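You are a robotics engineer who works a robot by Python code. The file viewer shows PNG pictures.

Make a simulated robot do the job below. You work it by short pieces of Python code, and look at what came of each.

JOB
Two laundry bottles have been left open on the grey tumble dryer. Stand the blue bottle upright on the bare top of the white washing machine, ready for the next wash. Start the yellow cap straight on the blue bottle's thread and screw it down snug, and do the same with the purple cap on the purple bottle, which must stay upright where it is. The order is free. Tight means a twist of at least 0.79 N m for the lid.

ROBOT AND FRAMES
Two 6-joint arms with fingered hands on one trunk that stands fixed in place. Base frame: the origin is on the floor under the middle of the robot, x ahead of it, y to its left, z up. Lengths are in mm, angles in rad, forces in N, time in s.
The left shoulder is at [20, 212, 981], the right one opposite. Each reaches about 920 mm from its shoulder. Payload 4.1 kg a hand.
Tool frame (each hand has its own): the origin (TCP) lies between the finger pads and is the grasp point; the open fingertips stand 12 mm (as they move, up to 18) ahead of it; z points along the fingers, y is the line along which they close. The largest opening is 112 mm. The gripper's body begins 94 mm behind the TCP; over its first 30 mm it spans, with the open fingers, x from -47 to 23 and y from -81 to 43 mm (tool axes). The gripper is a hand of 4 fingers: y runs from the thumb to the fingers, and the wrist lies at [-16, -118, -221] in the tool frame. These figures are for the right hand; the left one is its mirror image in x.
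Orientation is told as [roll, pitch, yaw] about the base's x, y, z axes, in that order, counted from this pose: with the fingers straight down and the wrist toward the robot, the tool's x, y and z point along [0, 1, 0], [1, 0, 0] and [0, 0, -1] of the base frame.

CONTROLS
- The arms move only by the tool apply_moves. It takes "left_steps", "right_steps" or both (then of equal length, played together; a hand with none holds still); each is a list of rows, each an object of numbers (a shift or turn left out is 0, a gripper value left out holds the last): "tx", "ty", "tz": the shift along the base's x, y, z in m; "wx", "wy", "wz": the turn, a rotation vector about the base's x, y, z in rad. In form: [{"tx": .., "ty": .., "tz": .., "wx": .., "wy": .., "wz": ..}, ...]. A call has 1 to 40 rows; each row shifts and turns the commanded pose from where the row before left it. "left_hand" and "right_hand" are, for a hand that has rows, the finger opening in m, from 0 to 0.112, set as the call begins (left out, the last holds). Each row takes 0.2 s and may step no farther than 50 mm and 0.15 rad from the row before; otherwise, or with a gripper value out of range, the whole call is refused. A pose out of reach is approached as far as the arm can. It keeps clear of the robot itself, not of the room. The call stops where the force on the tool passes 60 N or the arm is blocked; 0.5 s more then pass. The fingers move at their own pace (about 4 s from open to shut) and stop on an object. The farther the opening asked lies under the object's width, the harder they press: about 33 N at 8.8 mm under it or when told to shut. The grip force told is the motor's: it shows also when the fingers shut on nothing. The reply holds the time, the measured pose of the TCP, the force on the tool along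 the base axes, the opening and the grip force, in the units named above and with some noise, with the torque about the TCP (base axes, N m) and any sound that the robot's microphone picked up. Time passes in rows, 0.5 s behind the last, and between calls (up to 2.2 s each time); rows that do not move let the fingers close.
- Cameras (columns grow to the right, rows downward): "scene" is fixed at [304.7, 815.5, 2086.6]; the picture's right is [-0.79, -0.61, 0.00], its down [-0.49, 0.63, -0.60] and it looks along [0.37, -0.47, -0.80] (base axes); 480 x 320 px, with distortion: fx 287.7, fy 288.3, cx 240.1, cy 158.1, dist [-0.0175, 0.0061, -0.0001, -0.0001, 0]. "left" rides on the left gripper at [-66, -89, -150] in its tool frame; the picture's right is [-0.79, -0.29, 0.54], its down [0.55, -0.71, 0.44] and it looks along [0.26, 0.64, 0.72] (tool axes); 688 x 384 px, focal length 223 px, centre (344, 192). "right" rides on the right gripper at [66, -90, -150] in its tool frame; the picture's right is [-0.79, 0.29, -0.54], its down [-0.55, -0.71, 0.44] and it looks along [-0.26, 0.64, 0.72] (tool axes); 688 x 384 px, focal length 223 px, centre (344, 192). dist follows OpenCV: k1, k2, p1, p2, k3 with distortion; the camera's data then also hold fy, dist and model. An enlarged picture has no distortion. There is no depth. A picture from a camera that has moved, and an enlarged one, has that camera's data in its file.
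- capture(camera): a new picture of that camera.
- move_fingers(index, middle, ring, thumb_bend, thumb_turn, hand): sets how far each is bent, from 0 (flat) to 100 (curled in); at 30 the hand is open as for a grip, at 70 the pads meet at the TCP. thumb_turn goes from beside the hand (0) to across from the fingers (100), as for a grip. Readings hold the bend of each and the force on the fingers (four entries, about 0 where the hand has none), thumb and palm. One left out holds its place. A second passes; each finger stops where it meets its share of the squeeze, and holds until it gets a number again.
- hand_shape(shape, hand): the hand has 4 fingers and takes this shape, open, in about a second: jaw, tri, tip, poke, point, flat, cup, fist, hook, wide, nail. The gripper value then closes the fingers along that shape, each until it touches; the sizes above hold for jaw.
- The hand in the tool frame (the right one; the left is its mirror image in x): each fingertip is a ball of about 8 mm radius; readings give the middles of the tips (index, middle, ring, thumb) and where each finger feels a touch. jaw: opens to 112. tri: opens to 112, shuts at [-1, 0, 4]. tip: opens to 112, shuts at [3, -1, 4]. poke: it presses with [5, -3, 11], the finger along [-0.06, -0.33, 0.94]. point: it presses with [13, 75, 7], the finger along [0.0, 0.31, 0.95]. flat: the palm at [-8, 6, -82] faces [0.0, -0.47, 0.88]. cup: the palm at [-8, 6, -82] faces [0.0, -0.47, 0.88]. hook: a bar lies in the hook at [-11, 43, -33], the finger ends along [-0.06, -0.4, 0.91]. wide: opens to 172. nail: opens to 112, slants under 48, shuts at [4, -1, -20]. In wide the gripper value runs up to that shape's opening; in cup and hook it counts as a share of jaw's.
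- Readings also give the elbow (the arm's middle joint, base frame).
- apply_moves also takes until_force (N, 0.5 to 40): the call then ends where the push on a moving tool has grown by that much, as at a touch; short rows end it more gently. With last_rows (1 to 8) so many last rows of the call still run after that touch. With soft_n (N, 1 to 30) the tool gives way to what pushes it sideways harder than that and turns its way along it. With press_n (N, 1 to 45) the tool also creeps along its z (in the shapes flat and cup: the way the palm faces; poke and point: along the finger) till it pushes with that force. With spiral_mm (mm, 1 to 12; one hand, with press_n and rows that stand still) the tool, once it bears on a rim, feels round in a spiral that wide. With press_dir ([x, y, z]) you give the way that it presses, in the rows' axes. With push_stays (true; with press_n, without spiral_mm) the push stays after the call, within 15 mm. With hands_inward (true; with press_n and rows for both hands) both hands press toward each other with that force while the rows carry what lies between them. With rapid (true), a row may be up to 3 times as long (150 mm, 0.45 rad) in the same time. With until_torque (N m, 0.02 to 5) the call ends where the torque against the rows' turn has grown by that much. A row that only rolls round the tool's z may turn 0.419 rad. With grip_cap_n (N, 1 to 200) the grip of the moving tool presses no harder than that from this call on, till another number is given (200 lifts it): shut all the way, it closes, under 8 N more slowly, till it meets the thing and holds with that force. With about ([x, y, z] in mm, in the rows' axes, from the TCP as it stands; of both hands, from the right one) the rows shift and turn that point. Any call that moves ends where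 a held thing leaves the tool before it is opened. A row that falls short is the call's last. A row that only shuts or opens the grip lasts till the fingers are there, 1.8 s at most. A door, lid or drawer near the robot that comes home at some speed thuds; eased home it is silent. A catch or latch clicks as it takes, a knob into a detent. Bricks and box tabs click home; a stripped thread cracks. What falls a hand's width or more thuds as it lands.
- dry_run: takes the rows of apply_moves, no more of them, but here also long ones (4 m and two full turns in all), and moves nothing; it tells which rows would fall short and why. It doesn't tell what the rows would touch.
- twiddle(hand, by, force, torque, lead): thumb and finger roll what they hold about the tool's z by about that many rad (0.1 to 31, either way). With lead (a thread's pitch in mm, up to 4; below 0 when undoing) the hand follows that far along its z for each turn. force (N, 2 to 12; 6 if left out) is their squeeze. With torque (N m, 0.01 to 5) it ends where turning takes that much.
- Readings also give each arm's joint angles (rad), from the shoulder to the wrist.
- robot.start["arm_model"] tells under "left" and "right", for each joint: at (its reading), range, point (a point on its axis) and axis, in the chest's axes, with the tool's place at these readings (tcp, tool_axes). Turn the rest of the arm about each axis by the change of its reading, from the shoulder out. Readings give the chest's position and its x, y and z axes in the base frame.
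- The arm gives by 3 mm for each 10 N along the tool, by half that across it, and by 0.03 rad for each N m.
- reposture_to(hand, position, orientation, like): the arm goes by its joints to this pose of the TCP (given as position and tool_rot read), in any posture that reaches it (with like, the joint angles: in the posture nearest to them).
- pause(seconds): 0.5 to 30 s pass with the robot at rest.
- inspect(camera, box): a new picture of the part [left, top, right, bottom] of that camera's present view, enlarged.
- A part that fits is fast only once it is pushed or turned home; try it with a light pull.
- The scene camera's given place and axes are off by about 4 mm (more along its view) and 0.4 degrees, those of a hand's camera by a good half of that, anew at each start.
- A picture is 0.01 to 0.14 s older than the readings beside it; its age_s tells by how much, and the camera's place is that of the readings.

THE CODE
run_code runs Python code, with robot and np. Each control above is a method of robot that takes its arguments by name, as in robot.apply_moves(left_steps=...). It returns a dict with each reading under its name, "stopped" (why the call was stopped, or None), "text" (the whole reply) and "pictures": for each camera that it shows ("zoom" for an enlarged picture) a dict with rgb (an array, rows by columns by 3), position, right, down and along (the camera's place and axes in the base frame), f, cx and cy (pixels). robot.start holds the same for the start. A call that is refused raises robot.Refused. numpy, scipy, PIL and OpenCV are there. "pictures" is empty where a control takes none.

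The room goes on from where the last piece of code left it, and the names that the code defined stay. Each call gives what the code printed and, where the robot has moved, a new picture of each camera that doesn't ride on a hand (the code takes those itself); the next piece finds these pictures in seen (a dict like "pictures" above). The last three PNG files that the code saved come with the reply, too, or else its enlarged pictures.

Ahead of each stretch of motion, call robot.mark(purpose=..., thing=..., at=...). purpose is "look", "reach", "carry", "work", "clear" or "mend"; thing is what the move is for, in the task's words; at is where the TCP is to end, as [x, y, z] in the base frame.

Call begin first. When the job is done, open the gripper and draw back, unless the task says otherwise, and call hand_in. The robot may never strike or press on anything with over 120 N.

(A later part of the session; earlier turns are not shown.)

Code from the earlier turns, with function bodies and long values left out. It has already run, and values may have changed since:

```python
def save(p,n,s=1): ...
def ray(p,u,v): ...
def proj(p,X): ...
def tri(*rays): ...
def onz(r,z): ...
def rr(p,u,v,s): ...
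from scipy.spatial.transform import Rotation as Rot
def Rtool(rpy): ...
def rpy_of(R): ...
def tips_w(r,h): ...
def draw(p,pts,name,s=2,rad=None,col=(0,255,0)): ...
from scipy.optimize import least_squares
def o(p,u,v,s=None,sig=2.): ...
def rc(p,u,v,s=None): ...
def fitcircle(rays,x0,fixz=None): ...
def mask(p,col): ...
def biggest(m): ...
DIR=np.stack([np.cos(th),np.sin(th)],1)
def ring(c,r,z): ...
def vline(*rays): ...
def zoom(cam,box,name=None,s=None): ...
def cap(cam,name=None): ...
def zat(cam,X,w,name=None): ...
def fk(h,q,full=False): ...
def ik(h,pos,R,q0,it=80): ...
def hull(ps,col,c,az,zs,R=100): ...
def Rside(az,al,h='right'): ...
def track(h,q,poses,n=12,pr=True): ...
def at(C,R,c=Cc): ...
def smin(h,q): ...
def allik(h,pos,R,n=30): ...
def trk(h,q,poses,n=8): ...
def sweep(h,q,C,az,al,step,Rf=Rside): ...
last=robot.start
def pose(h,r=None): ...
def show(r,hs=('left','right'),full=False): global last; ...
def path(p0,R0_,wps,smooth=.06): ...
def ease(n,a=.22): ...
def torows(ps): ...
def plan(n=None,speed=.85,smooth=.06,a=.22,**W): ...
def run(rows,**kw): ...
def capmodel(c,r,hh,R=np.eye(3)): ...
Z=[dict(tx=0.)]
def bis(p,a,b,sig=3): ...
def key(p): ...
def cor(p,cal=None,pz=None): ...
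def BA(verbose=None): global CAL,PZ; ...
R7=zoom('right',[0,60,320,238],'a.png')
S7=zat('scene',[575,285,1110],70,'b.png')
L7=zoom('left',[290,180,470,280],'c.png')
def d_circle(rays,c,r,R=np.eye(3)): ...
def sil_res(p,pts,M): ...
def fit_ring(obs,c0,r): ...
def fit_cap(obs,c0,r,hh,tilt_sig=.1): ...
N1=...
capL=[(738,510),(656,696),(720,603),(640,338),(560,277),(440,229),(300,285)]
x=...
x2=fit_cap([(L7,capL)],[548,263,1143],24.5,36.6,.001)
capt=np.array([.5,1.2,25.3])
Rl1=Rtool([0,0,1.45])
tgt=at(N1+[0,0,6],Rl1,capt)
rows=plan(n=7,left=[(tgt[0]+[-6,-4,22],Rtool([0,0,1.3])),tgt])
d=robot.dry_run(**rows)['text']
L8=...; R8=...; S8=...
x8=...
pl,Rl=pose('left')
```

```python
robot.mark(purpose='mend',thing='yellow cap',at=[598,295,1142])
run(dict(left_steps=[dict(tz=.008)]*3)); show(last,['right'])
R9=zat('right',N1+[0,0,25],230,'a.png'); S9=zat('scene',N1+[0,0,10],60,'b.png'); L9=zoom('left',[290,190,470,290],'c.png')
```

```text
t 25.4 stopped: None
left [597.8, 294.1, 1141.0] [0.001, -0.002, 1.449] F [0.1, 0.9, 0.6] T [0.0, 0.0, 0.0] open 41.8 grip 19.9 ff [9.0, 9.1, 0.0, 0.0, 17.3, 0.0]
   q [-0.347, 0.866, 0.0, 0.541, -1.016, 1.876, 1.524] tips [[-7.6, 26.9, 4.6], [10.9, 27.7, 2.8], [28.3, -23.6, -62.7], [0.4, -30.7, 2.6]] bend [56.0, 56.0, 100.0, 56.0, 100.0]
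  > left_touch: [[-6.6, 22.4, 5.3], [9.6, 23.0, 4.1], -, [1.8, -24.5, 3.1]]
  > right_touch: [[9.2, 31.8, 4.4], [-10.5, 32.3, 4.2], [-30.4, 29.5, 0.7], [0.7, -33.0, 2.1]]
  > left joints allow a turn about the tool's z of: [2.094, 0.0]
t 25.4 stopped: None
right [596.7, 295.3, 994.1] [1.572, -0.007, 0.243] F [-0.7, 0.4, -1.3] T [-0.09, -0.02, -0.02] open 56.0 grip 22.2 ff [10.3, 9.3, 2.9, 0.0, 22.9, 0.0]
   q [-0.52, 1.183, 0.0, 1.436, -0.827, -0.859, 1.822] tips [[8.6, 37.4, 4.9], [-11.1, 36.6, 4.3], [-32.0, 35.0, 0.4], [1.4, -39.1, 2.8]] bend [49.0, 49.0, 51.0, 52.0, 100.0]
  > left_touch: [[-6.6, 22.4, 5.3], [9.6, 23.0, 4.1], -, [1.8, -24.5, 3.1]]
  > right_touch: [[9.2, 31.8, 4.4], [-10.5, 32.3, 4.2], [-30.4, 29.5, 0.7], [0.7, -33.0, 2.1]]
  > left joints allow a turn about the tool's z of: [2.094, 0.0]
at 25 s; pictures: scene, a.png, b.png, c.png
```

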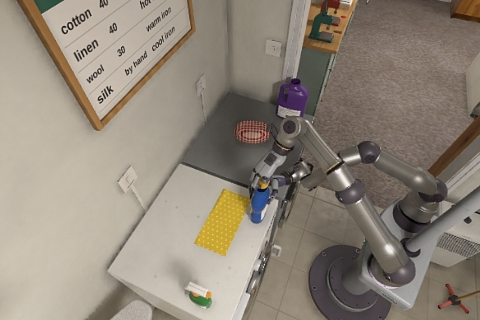

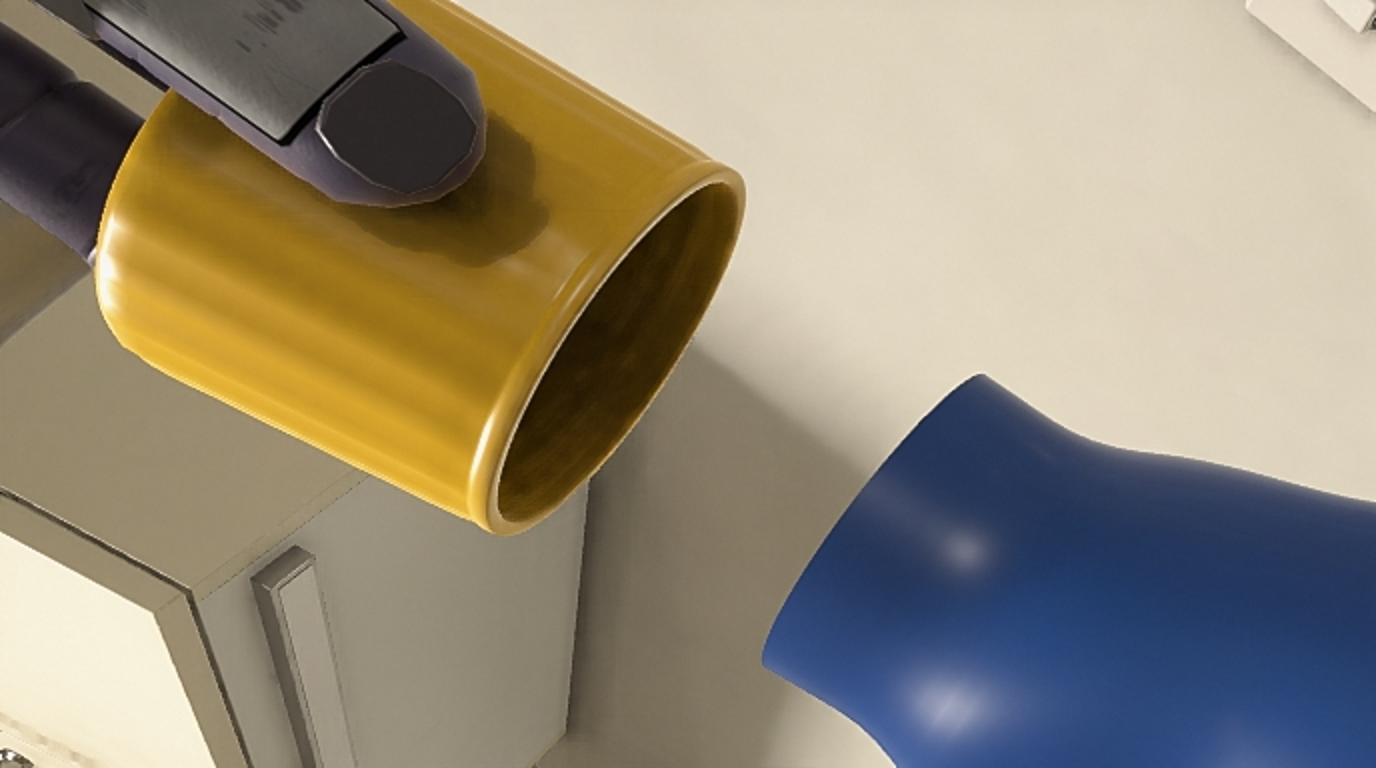

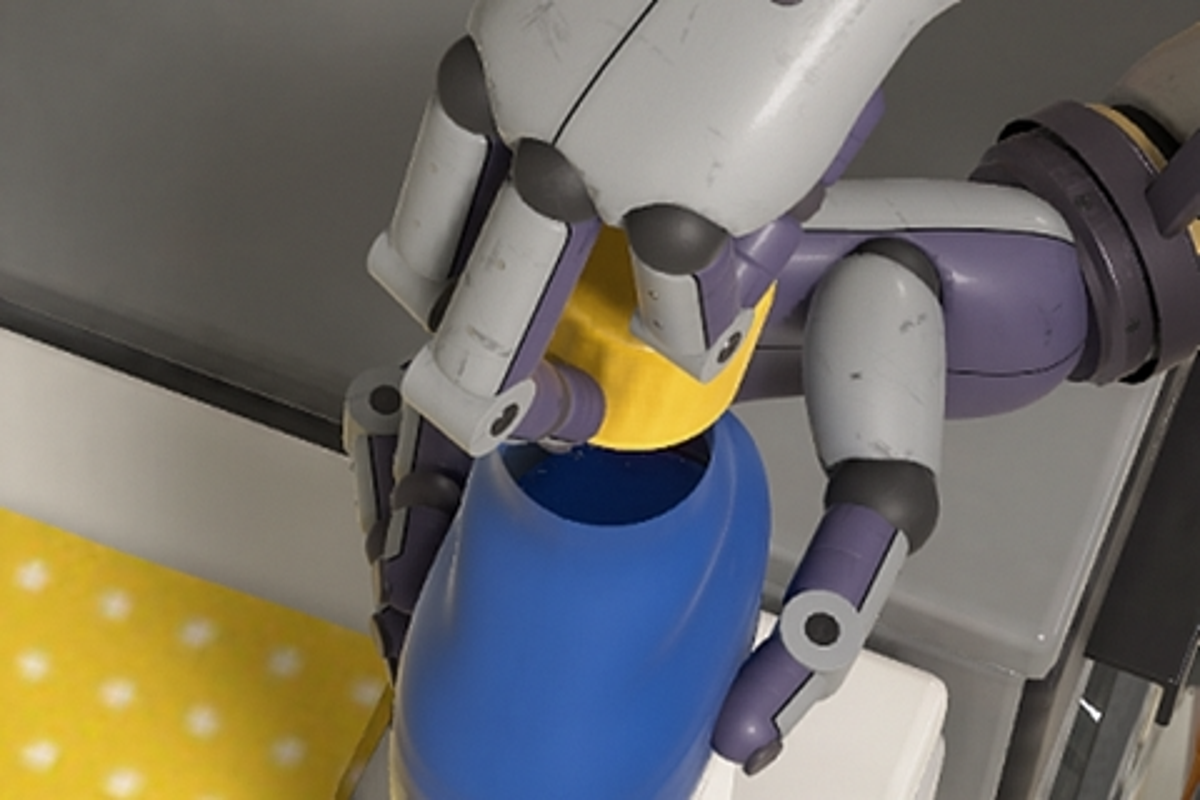

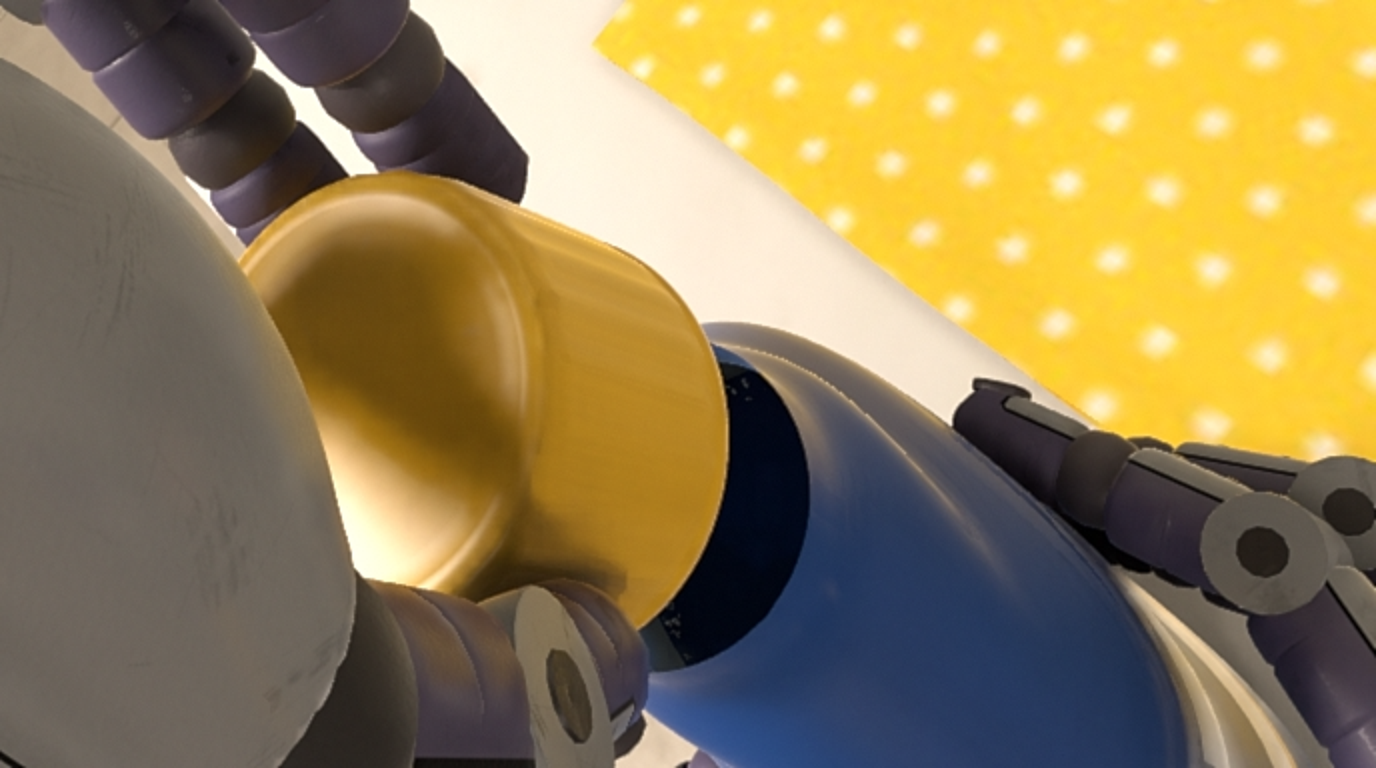

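```python
def capmodel2(c,r,hh,R=np.eye(3)):
    z=[0,0,0]; return np.array(c)+np.r_[ring(z,r-.5,0),ring(z,r,1),ring(z,r-.7,hh-4),ring(z,r-1.3,hh-1.5),ring(z,r-3,hh)]@R.T
def joint(nobs,cobs,iobs,n0,c0,rn,r,hh,free=True):
    ps=list({id(p):p for p,_ in nobs+cobs+iobs}.values()); ix={id(p):i for i,p in enumerate(ps)}
    def f(x):
        off=lambda p:x[11+3*ix[id(p)]:14+3*ix[id(p)]]
        R=Rot.from_rotvec([x[6],x[7],0]).as_matrix()
        out=[sil_res(p,pts,ring(x,rn,x[2])+off(p)) for p,pts in nobs]+[sil_res(p,pts,capmodel2(x[3:6],x[8],x[9],R)+off(p)) for p,pts in cobs]
        out+=[sil_res(p,pts,x[3:6]+ring([0,0,0],x[10],0)@R.T+off(p)) for p,pts in iobs]
        return np.r_[np.concatenate(out)/.25,x[11:]/.8,(x[8]-r)/.4,(x[9]-hh)/.6,(x[10]-r+2.3)/.7]
    s=least_squares(f,np.r_[n0,c0,0,0,r,hh,r-2.3,np.zeros(3*len(ps))],x_scale='jac',loss='soft_l1'); x=s.x
    print('neck',x[:3].round(1),'cap',x[3:6].round(1),'tilt',np.degrees(x[6:8]).round(1),'r,h,ri',x[8:11].round(1),'off',x[11:].round(1),'rms',(s.fun.std()*.25).round(2))
    return x
x9=joint([(S9,[(605,526),(540,505),(680,502),(714,440),(499,455)]),(L9,[(809,495),(770,620),(690,665),(770,383),(722,346)]),(R9,[(982,374),(762,658),(850,506)])],
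 [(R9,[(746,195),(505,536),(640,420),(710,305),(585,483),(452,2),(690,147),(155,367),(467,514),(96,280),(115,180),(150,118)]),(S9,[(640,451),(715,422),(760,340)]),(L9,[(728,430),(705,335),(695,565),(645,624),(580,230),(480,191),(395,171),(290,207)])],
 [(R9,[(732,195),(510,523),(600,288),(525,410),(670,207)])],N1,[596,294,1120],21.85,24.6,36.6)
pl,Rl=pose('left'); print(Rl.T@(x9[3:6]-pl))
```

```text
neck [ 597.5  297.  1086.5] cap [ 597.5  295.6 1119.1] tilt [ 3.9 -6.4] r,h,ri [25.  36.3 22.8] off [-0.1 -0.4  0.2  0.4 -0.4  0.1 -0.2  1.3 -0.4] rms 0.26
[ 0.44006079  1.39830057 21.92071339]
at 25 s; pictures: none, as the robot has not moved
```

```python
Rz=lambda a:Rot.from_rotvec([0,0,a]).as_matrix()
capt=Rl.T@(x9[3:6]-pl); Rc=Rot.from_rotvec([x9[6],x9[7],0]).as_matrix(); N1=x9[:3].copy()
Rl2=Rz(-.25)@Rc.T@Rl
tgt=at([N1[0],N1[1],1119],Rl2,capt)
print(ik('left',*tgt,last['left_joint angles']))
rows=plan(n=3,left=[tgt]); d=robot.dry_run(**rows)['text']; print(d)
if d.startswith('every'):
    run(rows)
    robot.mark(purpose='carry',thing='yellow cap',at=[float(x) for x in tgt[0]-[0,0,30]])
    run(dict(left_steps=[dict(tz=-.003)]*12),until_force=4); show(last,['right'])
    R10=zat('right',N1+[0,0,15],230,'a.png'); S10=zat('scene',N1+[0,0,10],60,'b.png'); L10=zoom('left',[290,190,470,290],'c.png')
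```

```text
(array([-0.32015441,  0.95394902,  0.        ,  0.29005175, -0.97397451,
        1.89898896,  1.12414254]), np.float64(0.020114051867002034))
left hand would fall short: row 2 (row 2: the arm is stretched; short by 1.0 mm and 0.052 rad; no clear posture reaches the last pose from here; it does with the tool turned by [0.105, -0.244, 0.0] rad about the base axes)
left fingertips at the last pose, as now bent (base frame): [[617.0, 319.0, 1135.0], [600.0, 327.0, 1137.0], [574.0, 287.0, 1209.0], [588.0, 268.0, 1141.0]]
at 25 s; pictures: scene
```

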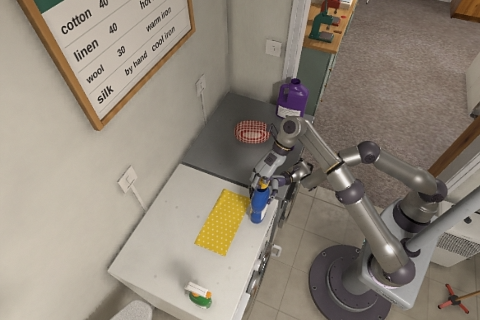

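```python
Rl2=Rz(-.45)@Rc.T@Rl
tgt=at([N1[0],N1[1],1119],Rl2,capt)
print(ik('left',*tgt,last['left_joint angles']))
rows=plan(n=5,left=[tgt]); d=robot.dry_run(**rows)['text']; print(d)
if d.startswith('every'):
    run(rows)
    robot.mark(purpose='carry',thing='yellow cap',at=[float(x) for x in tgt[0]-[0,0,30]])
    run(dict(left_steps=[dict(tz=-.003)]*12),until_force=4); show(last,['right'])
    R10=zat('right',N1+[0,0,15],230,'a.png'); S10=zat('scene',N1+[0,0,10],60,'b.png'); L10=zoom('left',[290,190,470,290],'c.png')
```

```text
(array([-0.32383385,  0.73674257,  0.        ,  0.7329253 , -0.91016588,
        1.66533443,  1.14855226]), np.float64(2.9915034851203623e-05))
every row is in reach
left fingertips at the last pose, as now bent (base frame): [[621.0, 314.0, 1135.0], [606.0, 325.0, 1138.0], [572.0, 292.0, 1209.0], [582.0, 270.0, 1141.0]]
t 26.9 stopped: None
left [600.2, 295.7, 1142.3] [0.1, 0.076, 1.002] F [0.2, 0.1, -0.3] T [-0.02, -0.05, -0.01] open 41.8 grip 19.9 ff [7.7, 10.6, 0.0, 0.0, 17.7, 0.0]
   q [-0.325, 0.74, 0.0, 0.719, -0.911, 1.669, 1.143] tips [[-7.6, 26.9, 4.6], [11.9, 29.2, 3.2], [28.3, -23.6, -62.7], [3.6, -30.0, 2.7]] bend [57.0, 55.0, 100.0, 56.0, 100.0]
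  > left_touch: [[-6.8, 22.8, 4.5], [10.5, 24.5, 3.9], -, [4.9, -24.8, 2.2]]
  > right_touch: [[8.5, 31.8, 4.0], [-10.0, 32.3, 4.2], [-31.0, 30.1, 0.6], [1.0, -33.1, 3.4]]
  > left joints allow a turn about the tool's z of: [1.396, 0.0]
t 28.4 stopped: stopped in row 5 (left hand): the force on the tool changed by as much as was asked; the commanded pose now lies on the row's line, as far along as the tool got
left [599.6, 296.4, 1134.6] [0.101, 0.077, 1.005] F [-1.2, -1.1, -0.3] T [0.0, -0.01, 0.02] open 41.7 grip 20.0 ff [7.5, 9.5, 0.1, 0.1, 17.0, 0.0]
   q [-0.319, 0.709, 0.0, 0.813, -0.906, 1.627, 1.192] tips [[-7.6, 26.9, 4.6], [11.5, 28.5, 4.7], [28.3, -23.6, -62.7], [3.6, -30.0, 2.7]] bend [57.0, 55.0, 100.0, 56.0, 100.0]
  > left_touch: [[-7.3, 21.8, 5.1], [9.6, 23.9, 4.5], -, [4.9, -25.1, 1.8]]
  > right_touch: [[9.0, 31.3, 3.9], [-9.7, 32.6, 3.0], [-31.2, 30.2, 0.3], [-0.1, -33.6, 3.4]]
  > left joints allow a turn about the tool's z of: [1.396, -0.175]
  > stopped in row 5 (left hand): the force on the tool changed by as much as was asked; the commanded pose now lies on the row's line, as far along as the tool got
t 28.4 stopped: stopped in row 5 (left hand): the force on the tool changed by as much as was asked; the commanded pose now lies on the row's line, as far along as the tool got
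right [596.4, 295.4, 994.4] [1.573, -0.005, 0.242] F [-1.0, -0.3, -1.9] T [-0.01, 0.05, 0.01] open 56.0 grip 22.5 ff [10.3, 9.6, 3.0, 0.0, 23.1, 0.0]
   q [-0.52, 1.182, 0.0, 1.438, -0.827, -0.857, 1.824] tips [[8.6, 37.4, 4.9], [-11.1, 36.6, 4.3], [-32.0, 35.0, 0.4], [-0.7, -38.1, 3.0]] bend [49.0, 49.0, 51.0, 51.0, 100.0]
  > left_touch: [[-7.3, 21.8, 5.1], [9.6, 23.9, 4.5], -, [4.9, -25.1, 1.8]]
  > right_touch: [[9.0, 31.3, 3.9], [-9.7, 32.6, 3.0], [-31.2, 30.2, 0.3], [-0.1, -33.6, 3.4]]
  > left joints allow a turn about the tool's z of: [1.396, -0.175]
  > stopped in row 5 (left hand): the force on the tool changed by as much as was asked; the commanded pose now lies on the row's line, as far along as the tool got
at 28 s; pictures: scene, a.png, b.png, c.png
```

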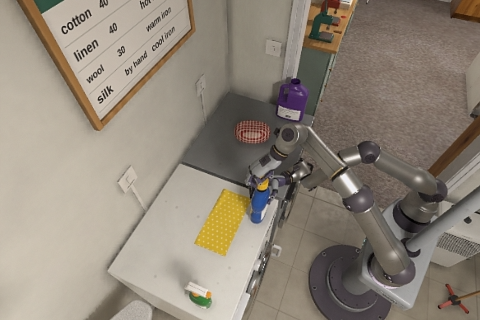

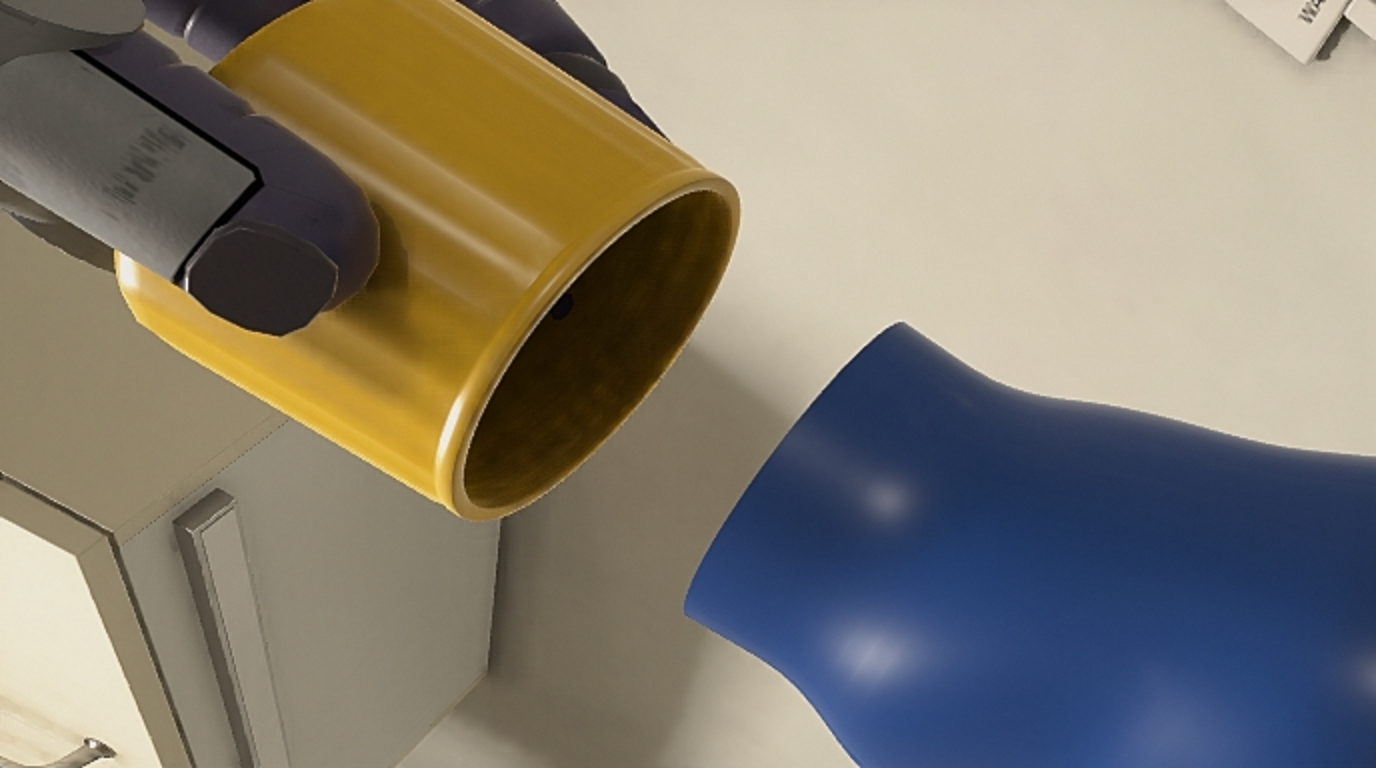

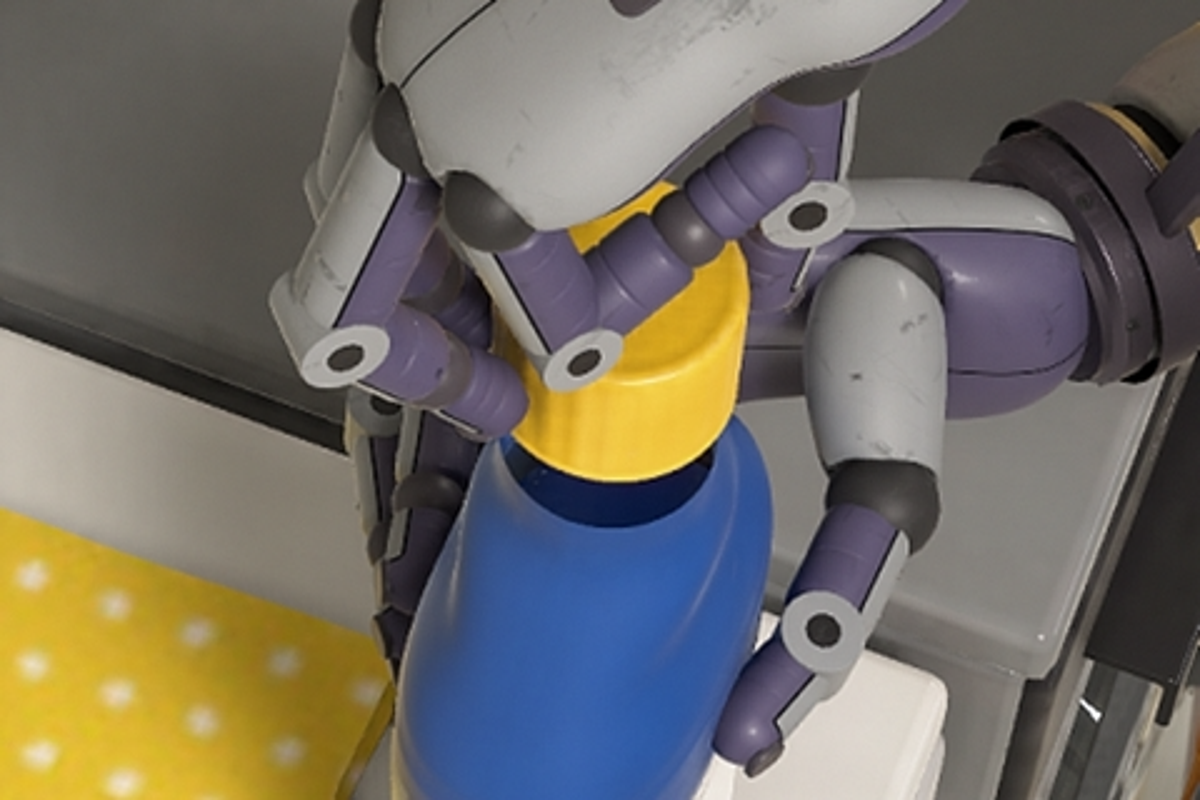

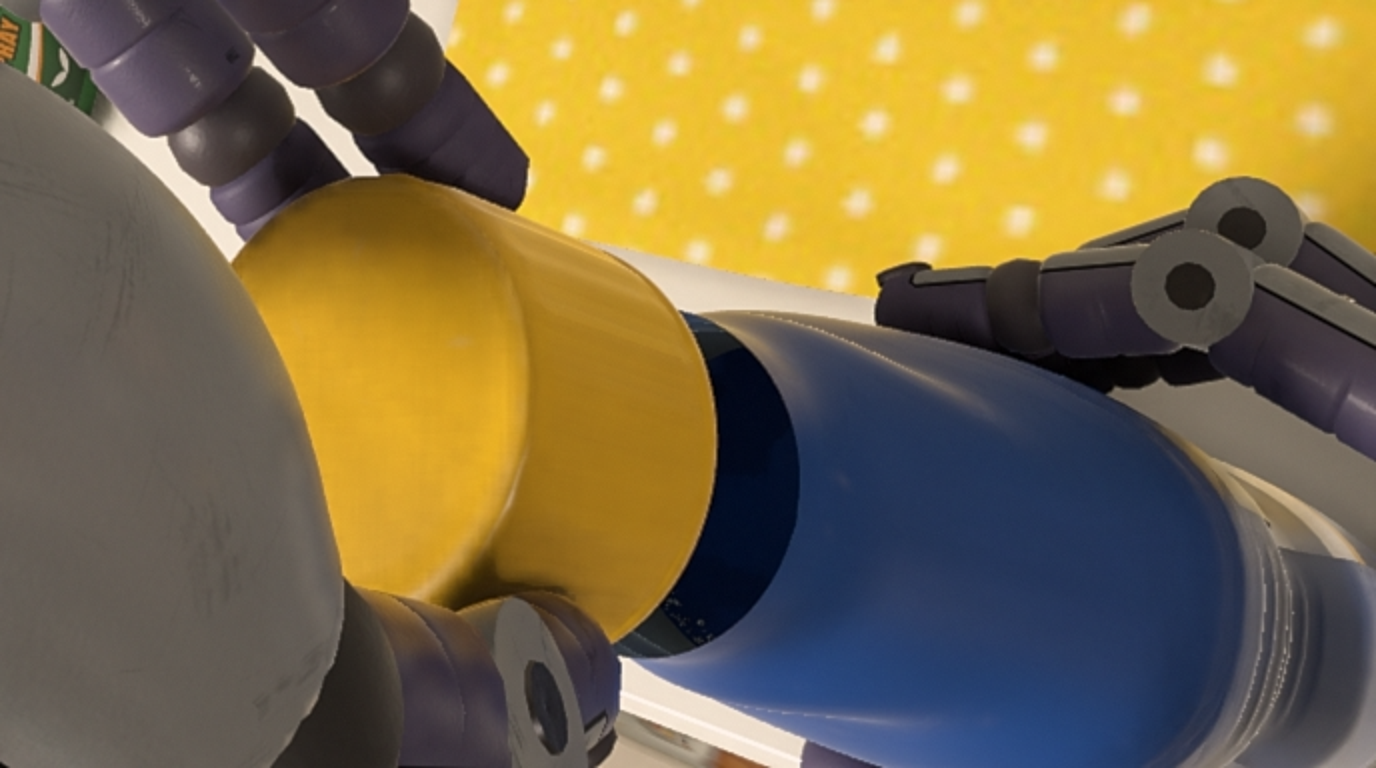

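```python
x10=joint([(S10,[(607,528),(540,505),(683,503),(714,452),(501,450)]),(L10,[(800,470),(760,597),(660,658),(765,362),(690,314)]),(R10,[(902,322),(684,605),(772,454)])],
 [(R10,[(741,205),(480,521),(620,430),(700,322),(560,482),(455,2),(690,155),(160,342),(435,501),(115,265),(230,52),(290,9)]),(S10,[(620,482),(705,451),(540,460),(750,290),(740,380)]),(L10,[(718,430),(695,335),(685,565),(630,631),(580,238),(480,195),(385,174),(280,211)])],
 [(R10,[(727,205),(485,508),(590,262),(505,372),(660,203)])],N1,[596,294,1112],21.85,24.6,36.6)
pl,Rl=pose('left'); print(Rl.T@(x10[3:6]-pl))
```

```text
neck [ 596.7  297.  1086.3] cap [ 596.6  298.2 1111.4] tilt [-0.9 -0.5] r,h,ri [25.1 36.4 22.8] off [ 0.1 -0.5  0.3  0.1 -0.1  0.1 -0.2  0.7 -0.5] rms 0.17
[ 1.11628206  1.73539834 23.41344307]
at 28 s; pictures: none, as the robot has not moved
```

```python
run(dict(left_steps=[dict(tx=-.0003,ty=-.001)]+[dict(tz=-.002)]*14),until_force=6); show(last,['right'])
R11=zat('right',N1+[0,0,15],230,'a.png')
```

```text
t 31.9 stopped: None
left [599.5, 294.6, 1104.4] [0.101, 0.077, 1.005] F [-0.2, -0.5, -1.2] T [-0.04, -0.03, 0.01] open 41.8 grip 19.8 ff [7.4, 10.2, 0.0, 0.0, 17.1, 0.0]
   q [-0.304, 0.658, 0.0, 1.005, -0.906, 1.527, 1.295] tips [[-7.6, 26.9, 4.6], [10.8, 29.1, 3.5], [28.3, -23.6, -62.7], [3.6, -30.0, 2.7]] bend [57.0, 56.0, 100.0, 57.0, 100.0]
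  > left_touch: [[-6.8, 22.2, 4.9], [9.9, 23.3, 4.0], -, [5.0, -25.2, 2.1]]
  > right_touch: [[9.0, 32.1, 4.0], [-9.9, 31.8, 3.2], [-30.4, 30.3, 0.5], [0.7, -34.4, 2.0]]
  > left joints allow a turn about the tool's z of: [1.571, -0.349]
t 31.9 stopped: None
right [596.5, 295.6, 994.4] [1.573, -0.005, 0.242] F [0.3, -0.4, -4.4] T [-0.05, 0.0, 0.01] open 55.9 grip 22.8 ff [10.7, 10.5, 2.9, 0.0, 23.7, 0.0]
   q [-0.522, 1.182, 0.0, 1.436, -0.827, -0.857, 1.824] tips [[9.7, 37.0, 4.8], [-11.1, 36.6, 4.3], [-32.0, 35.0, 0.4], [-0.7, -38.1, 3.0]] bend [49.0, 49.0, 51.0, 52.0, 100.0]
  > left_touch: [[-6.8, 22.2, 4.9], [9.9, 23.3, 4.0], -, [5.0, -25.2, 2.1]]
  > right_touch: [[9.0, 32.1, 4.0], [-9.9, 31.8, 3.2], [-30.4, 30.3, 0.5], [0.7, -34.4, 2.0]]
  > left joints allow a turn about the tool's z of: [1.571, -0.349]
at 32 s; pictures: scene, a.png
```

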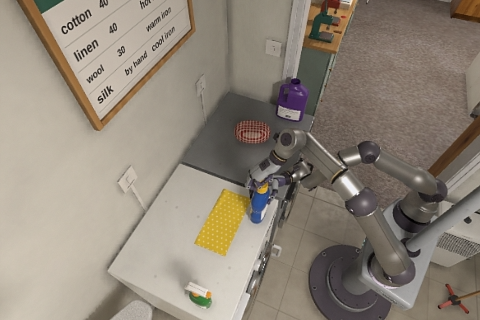

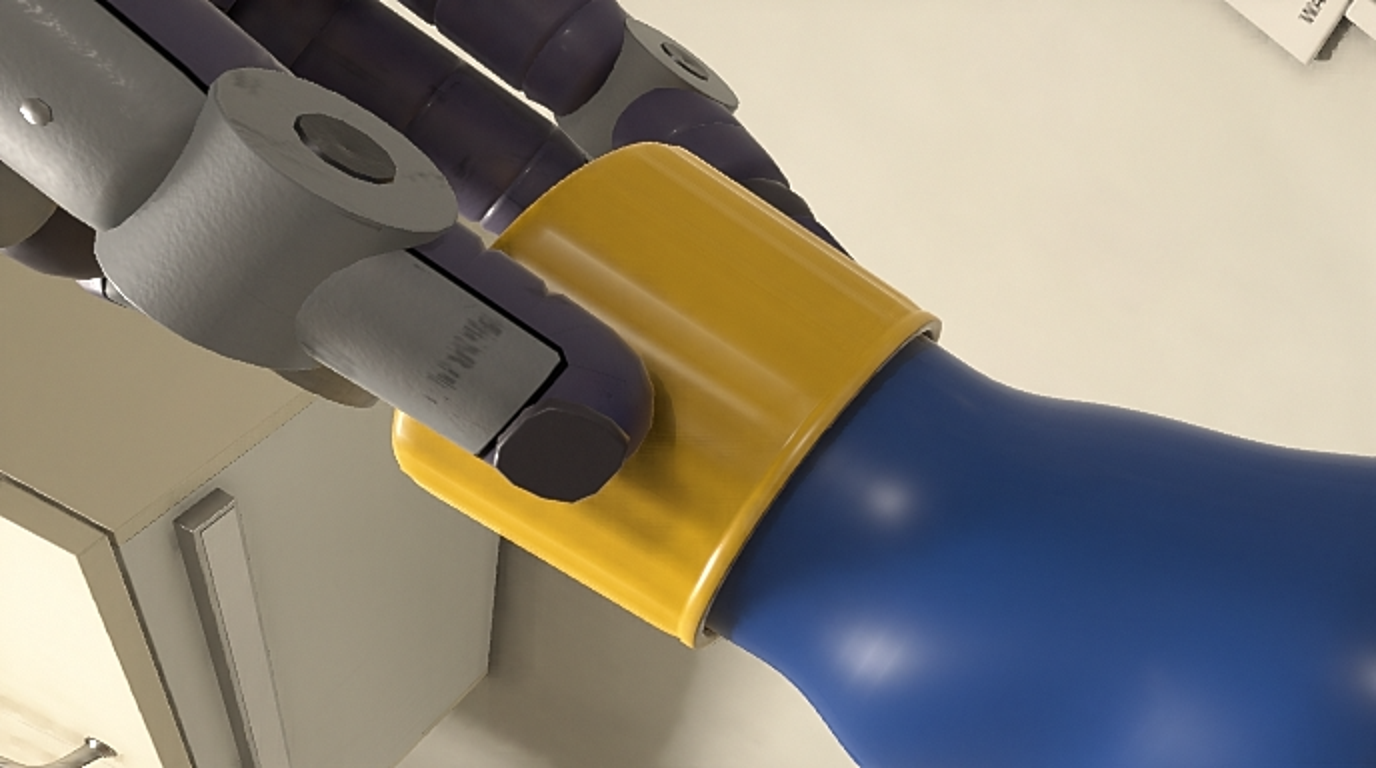

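```python
run(dict(left_steps=[dict(tz=-.0015)]*8),until_force=5); show(last,['right'])
R12=zat('right',N1+[0,0,15],230,'a.png')
```

```text
t 33.2 stopped: stopped in row 4 (left hand): the force on the tool changed by as much as was asked; the commanded pose now lies on the row's line, as far along as the tool got
left [599.5, 294.8, 1104.2] [0.098, 0.076, 1.005] F [0.8, 0.5, 0.6] T [-0.01, 0.03, -0.01] open 42.0 grip 19.5 ff [7.6, 10.6, 0.0, 0.0, 17.8, 0.0]
   q [-0.304, 0.658, 0.0, 1.007, -0.906, 1.527, 1.295] tips [[-8.6, 25.9, 4.1], [11.2, 28.6, 2.7], [28.3, -23.6, -62.7], [4.2, -31.5, 3.1]] bend [57.0, 56.0, 100.0, 57.0, 100.0]
  > left_touch: [[-6.7, 21.7, 4.8], [9.6, 23.2, 2.9], -, [5.7, -24.9, 3.0]]
  > right_touch: [[8.8, 31.4, 3.3], [-9.9, 32.3, 3.9], [-31.2, 29.6, 0.2], [-0.4, -33.7, 2.6]]
  > left joints allow a turn about the tool's z of: [1.571, -0.349]
  > stopped in row 4 (left hand): the force on the tool changed by as much as was asked; the commanded pose now lies on the row's line, as far along as the tool got
t 33.2 stopped: stopped in row 4 (left hand): the force on the tool changed by as much as was asked; the commanded pose now lies on the row's line, as far along as the tool got
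right [596.5, 295.7, 994.5] [1.573, -0.005, 0.243] F [0.6, 0.0, -5.0] T [-0.04, 0.07, -0.01] open 55.5 grip 21.6 ff [10.3, 10.1, 2.9, 0.1, 22.7, 0.0]
   q [-0.522, 1.182, 0.0, 1.436, -0.826, -0.857, 1.824] tips [[8.8, 37.6, 5.0], [-11.1, 36.6, 4.3], [-32.0, 35.0, 0.4], [-0.7, -38.1, 3.0]] bend [49.0, 49.0, 51.0, 52.0, 100.0]
  > left_touch: [[-6.7, 21.7, 4.8], [9.6, 23.2, 2.9], -, [5.7, -24.9, 3.0]]
  > right_touch: [[8.8, 31.4, 3.3], [-9.9, 32.3, 3.9], [-31.2, 29.6, 0.2], [-0.4, -33.7, 2.6]]
  > left joints allow a turn about the tool's z of: [1.571, -0.349]
  > stopped in row 4 (left hand): the force on the tool changed by as much as was asked; the commanded pose now lies on the row's line, as far along as the tool got
at 33 s; pictures: scene, a.png
```

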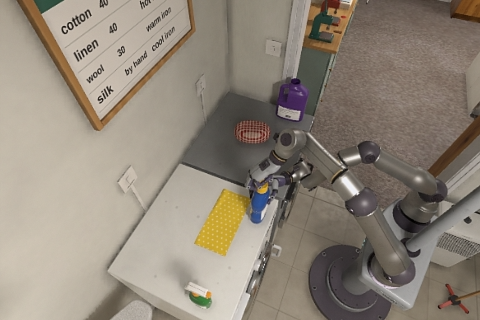

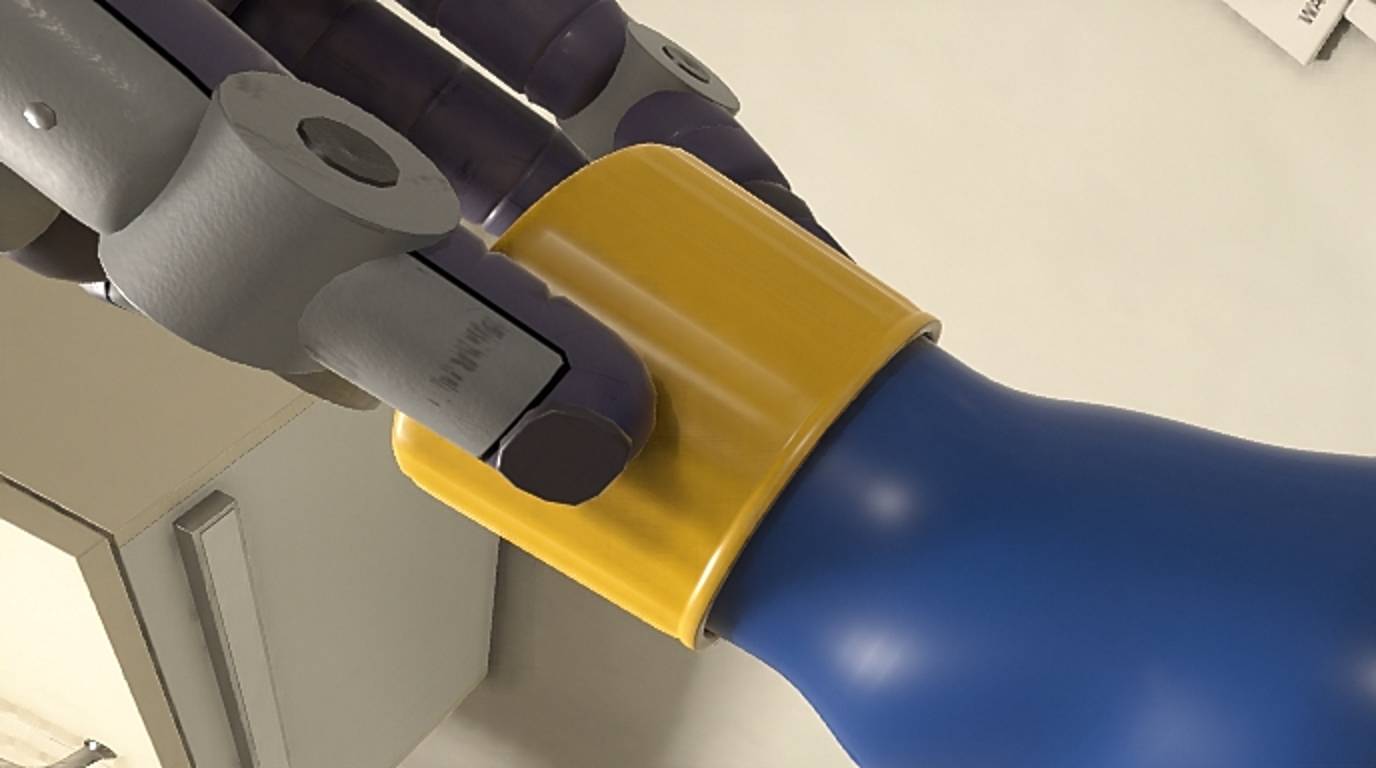

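```python
AX=np.array([596.6,296.7,1100.])
def maxturn(h,ax,sgn=-1,p=None,R=None,q=None,step=.03,emin=.5,smn=.06):
    if p is None: p,R=pose(h); q=np.array(last[h+'_joint angles'])
    a=0
    while abs(a)<4:
        M=Rz(a+sgn*step); q2,e=ik(h,ax+M@(p-ax),M@R,q)
        if e>1e-3 or np.abs(q2-q).max()>.3 or abs(smin(h,q2))<smn and abs(smin(h,q2))<abs(smin(h,q)): break
        a+=sgn*step; q=q2
    return a,q
a,q=maxturn('left',AX,smn=.09); print(a,q)
def turnrows(h,a,step=.145):
    n=int(np.ceil(abs(a)/step)); return {h+'_steps':[dict(wz=float(a/n))]*n}
ab=[float(x) for x in AX-pose('left')[0]]
rows=turnrows('left',a)
try: d=robot.dry_run(**rows,about=ab)['text']
except Exception as ex: print(ex); d=robot.dry_run(**rows)['text']
print(d)
if d.startswith('every'):
    robot.mark(purpose='work',thing='yellow cap',at=[597,297,1103])
    run(rows,about=ab,press_n=5,press_dir=[0,0,-1],until_torque=.4); show(last,['right'])
    R13=zat('right',N1+[0,0,15],230,'a.png')
```

```text
-2.100000000000001 [-0.04405578  0.71540141  0.          0.46687227  0.11594365  1.62858829
 -1.11934086]
every row is in reach
left fingertips at the last pose, as now bent (base frame): [[599.0, 269.0, 1097.0], [617.0, 276.0, 1100.0], [604.0, 322.0, 1171.0], [583.0, 325.0, 1104.0]]
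t 36.7 stopped: None
left [592.6, 295.7, 1102.0] [0.102, 0.077, -1.097] F [-3.4, -2.0, 4.3] T [0.02, -0.02, 0.06] open 42.6 grip 19.7 ff [8.7, 9.9, 0.0, 0.0, 18.2, 0.1]
   q [-0.045, 0.705, 0.0, 0.494, 0.115, 1.611, -1.122] tips [[-8.6, 25.9, 4.1], [11.2, 28.6, 2.7], [28.3, -23.6, -62.7], [4.2, -31.5, 3.1]] bend [57.0, 56.0, 100.0, 56.0, 100.0]
  > left_touch: [[-7.0, 21.5, 3.9], [10.5, 22.2, 3.4], -, [3.8, -24.1, 2.5]]
  > right_touch: [[8.8, 32.1, 3.7], [-9.6, 32.6, 4.3], [-31.4, 29.9, 0.7], [-0.1, -32.6, 3.1]]
  > left joints allow a turn about the tool's z of: [0.0, -2.967]
t 36.7 stopped: None
right [597.0, 295.8, 994.5] [1.572, -0.003, 0.24] F [3.3, 2.2, -6.4] T [-0.03, 0.06, -0.05] open 55.9 grip 22.2 ff [11.1, 10.8, 2.9, 0.0, 20.7, 0.0]
   q [-0.522, 1.183, 0.0, 1.435, -0.824, -0.855, 1.824] tips [[8.8, 37.6, 5.0], [-11.1, 36.6, 4.3], [-31.8, 36.5, -0.4], [-0.7, -38.1, 3.0]] bend [49.0, 49.0, 50.0, 52.0, 100.0]
  > left_touch: [[-7.0, 21.5, 3.9], [10.5, 22.2, 3.4], -, [3.8, -24.1, 2.5]]
  > right_touch: [[8.8, 32.1, 3.7], [-9.6, 32.6, 4.3], [-31.4, 29.9, 0.7], [-0.1, -32.6, 3.1]]
  > left joints allow a turn about the tool's z of: [0.0, -2.967]
at 37 s; pictures: scene, a.png
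```

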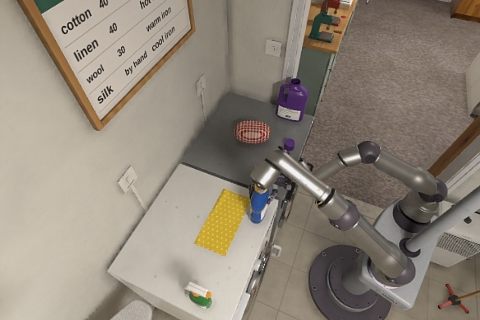

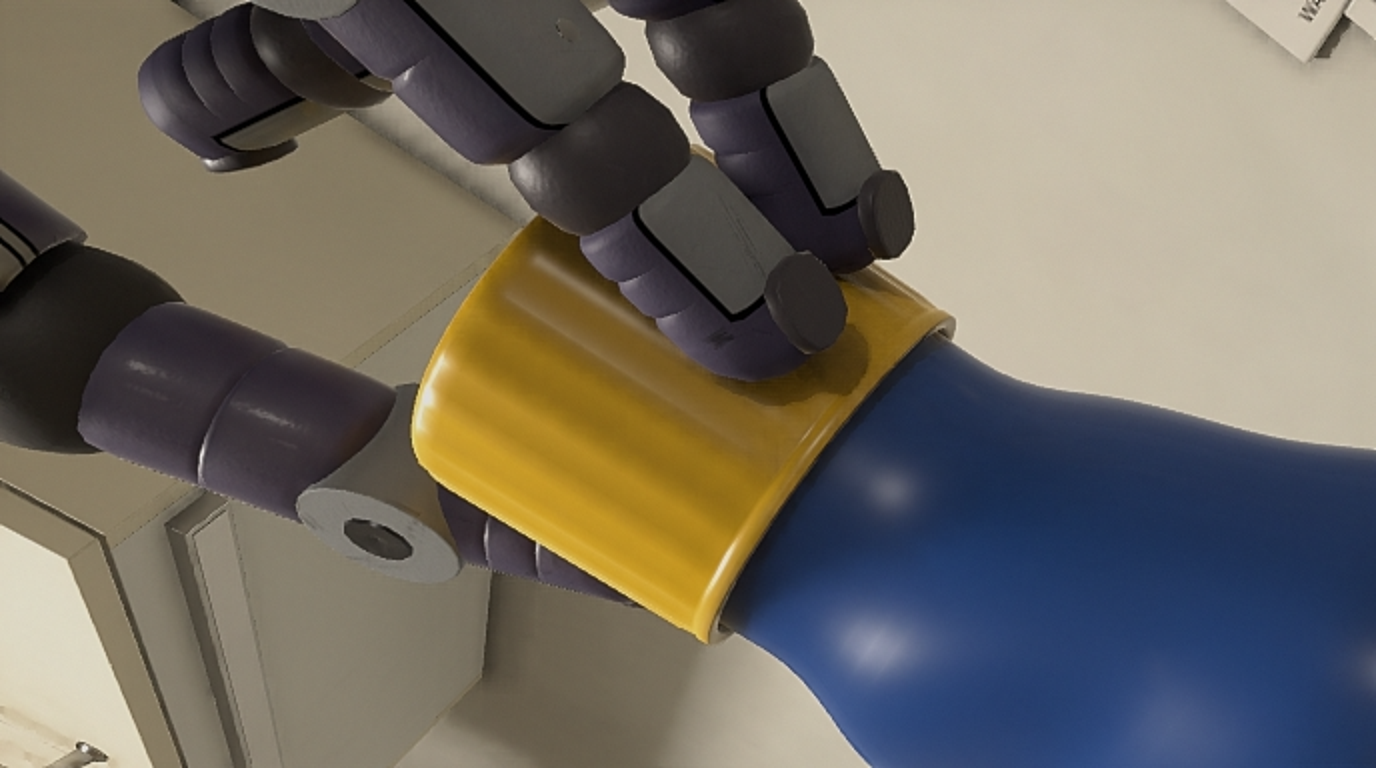

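```python
AX=np.array([596.1,296.4,1102.]); gc=np.array([1,.6,0])
def windback_left(yaw):
    p,R=pose('left'); y0=last['left_tool_rot'][2]
    w=[at(AX,Rtool([0,0,y0+.45]),gc),at(AX,Rtool([0,0,(y0+yaw)/2+.2]),gc),at(AX,Rtool([0,0,yaw]),gc)]
    rows=plan(speed=1.1,a=.08,left=w); rows['left_steps']=Z+rows['left_steps']
    d=robot.dry_run(**rows)['text']; assert d.startswith('every'),d
    return run(rows,left_hand=.066)
windback_left(1.55)
r=robot.apply_moves(left_steps=Z*2,right_steps=Z*2,left_hand=.03,right_hand=.044,grip_cap_n=200); show(r)
a,q=maxturn('left',AX,smn=.09); print(a,q)
R14=zat('right',N1+[0,0,15],230,'a.png')
```

```text
t 42.4 stopped: None
left [597.2, 295.7, 1101.9] [-0.001, 0.005, 1.548] F [0.4, -1.1, -0.4] T [0.0, -0.01, -0.03] open 65.3 grip 0.1 ff [0.1, 0.0, 0.0, 0.0, 0.1, 0.0]
   q [-0.323, 0.801, 0.0, 0.806, -0.96, 1.803, 1.766] tips [[-9.9, 41.3, 4.3], [10.3, 40.7, 3.6], [27.3, -21.2, -44.6], [1.5, -42.0, 2.6]] bend [47.0, 46.0, 94.0, 47.0, 100.0]
  > right_touch: [[8.6, 32.5, 4.3], [-10.8, 31.5, 4.1], [-31.6, 30.0, 0.6], [0.6, -31.9, 2.9]]
  > left joints allow a turn about the tool's z of: [2.443, 0.0]
t 43.9 stopped: None
left [597.5, 296.1, 1101.8] [-0.002, 0.005, 1.545] F [-0.1, 0.6, 0.8] T [0.0, 0.03, 0.04] open 37.5 grip 30.5 ff [15.7, 16.9, 0.0, 0.1, 30.7, 0.0]
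   q [-0.321, 0.801, 0.0, 0.808, -0.962, 1.801, 1.763] tips [[-8.9, 27.6, 3.8], [10.5, 28.5, 4.0], [28.0, -24.6, -56.7], [-1.0, -28.2, 2.4]] bend [55.0, 55.0, 100.0, 55.0, 100.0]
right [596.5, 295.4, 994.5] [1.574, -0.005, 0.244] F [-0.2, -0.9, -4.6] T [-0.04, 0.0, -0.04] open 52.0 grip 31.1 ff [15.9, 12.6, 3.6, 0.0, 32.3, 0.0]
   q [-0.52, 1.182, 0.0, 1.436, -0.827, -0.859, 1.822] tips [[8.8, 37.6, 5.0], [-11.1, 36.6, 4.3], [-31.8, 36.5, -0.4], [0.1, -37.8, 3.1]] bend [49.0, 49.0, 51.0, 55.0, 100.0]
  > left_mean force: [0.54, 1.24, 0.33]
  > left_touch: [[-6.6, 24.3, 3.8], [10.2, 24.1, 4.9], -, [0.2, -23.3, 3.4]]
  > right_mean force: [-0.24, -0.74, -4.7]
  > right_touch: [[9.2, 31.8, 3.7], [-10.2, 32.4, 3.7], [-31.2, 30.1, 0.2], [-0.3, -33.3, 3.5]]
  > left joints allow a turn about the tool's z of: [2.443, 0.0]
  > right joints allow a turn about the tool's z of: [0.524, -1.047]
-2.5199999999999982 [-1.11126734e-04  7.28675921e-01  0.00000000e+00  4.34955196e-01
  1.92144832e-01  1.62935339e+00 -9.91515279e-01]
at 44 s; pictures: scene, a.png
```

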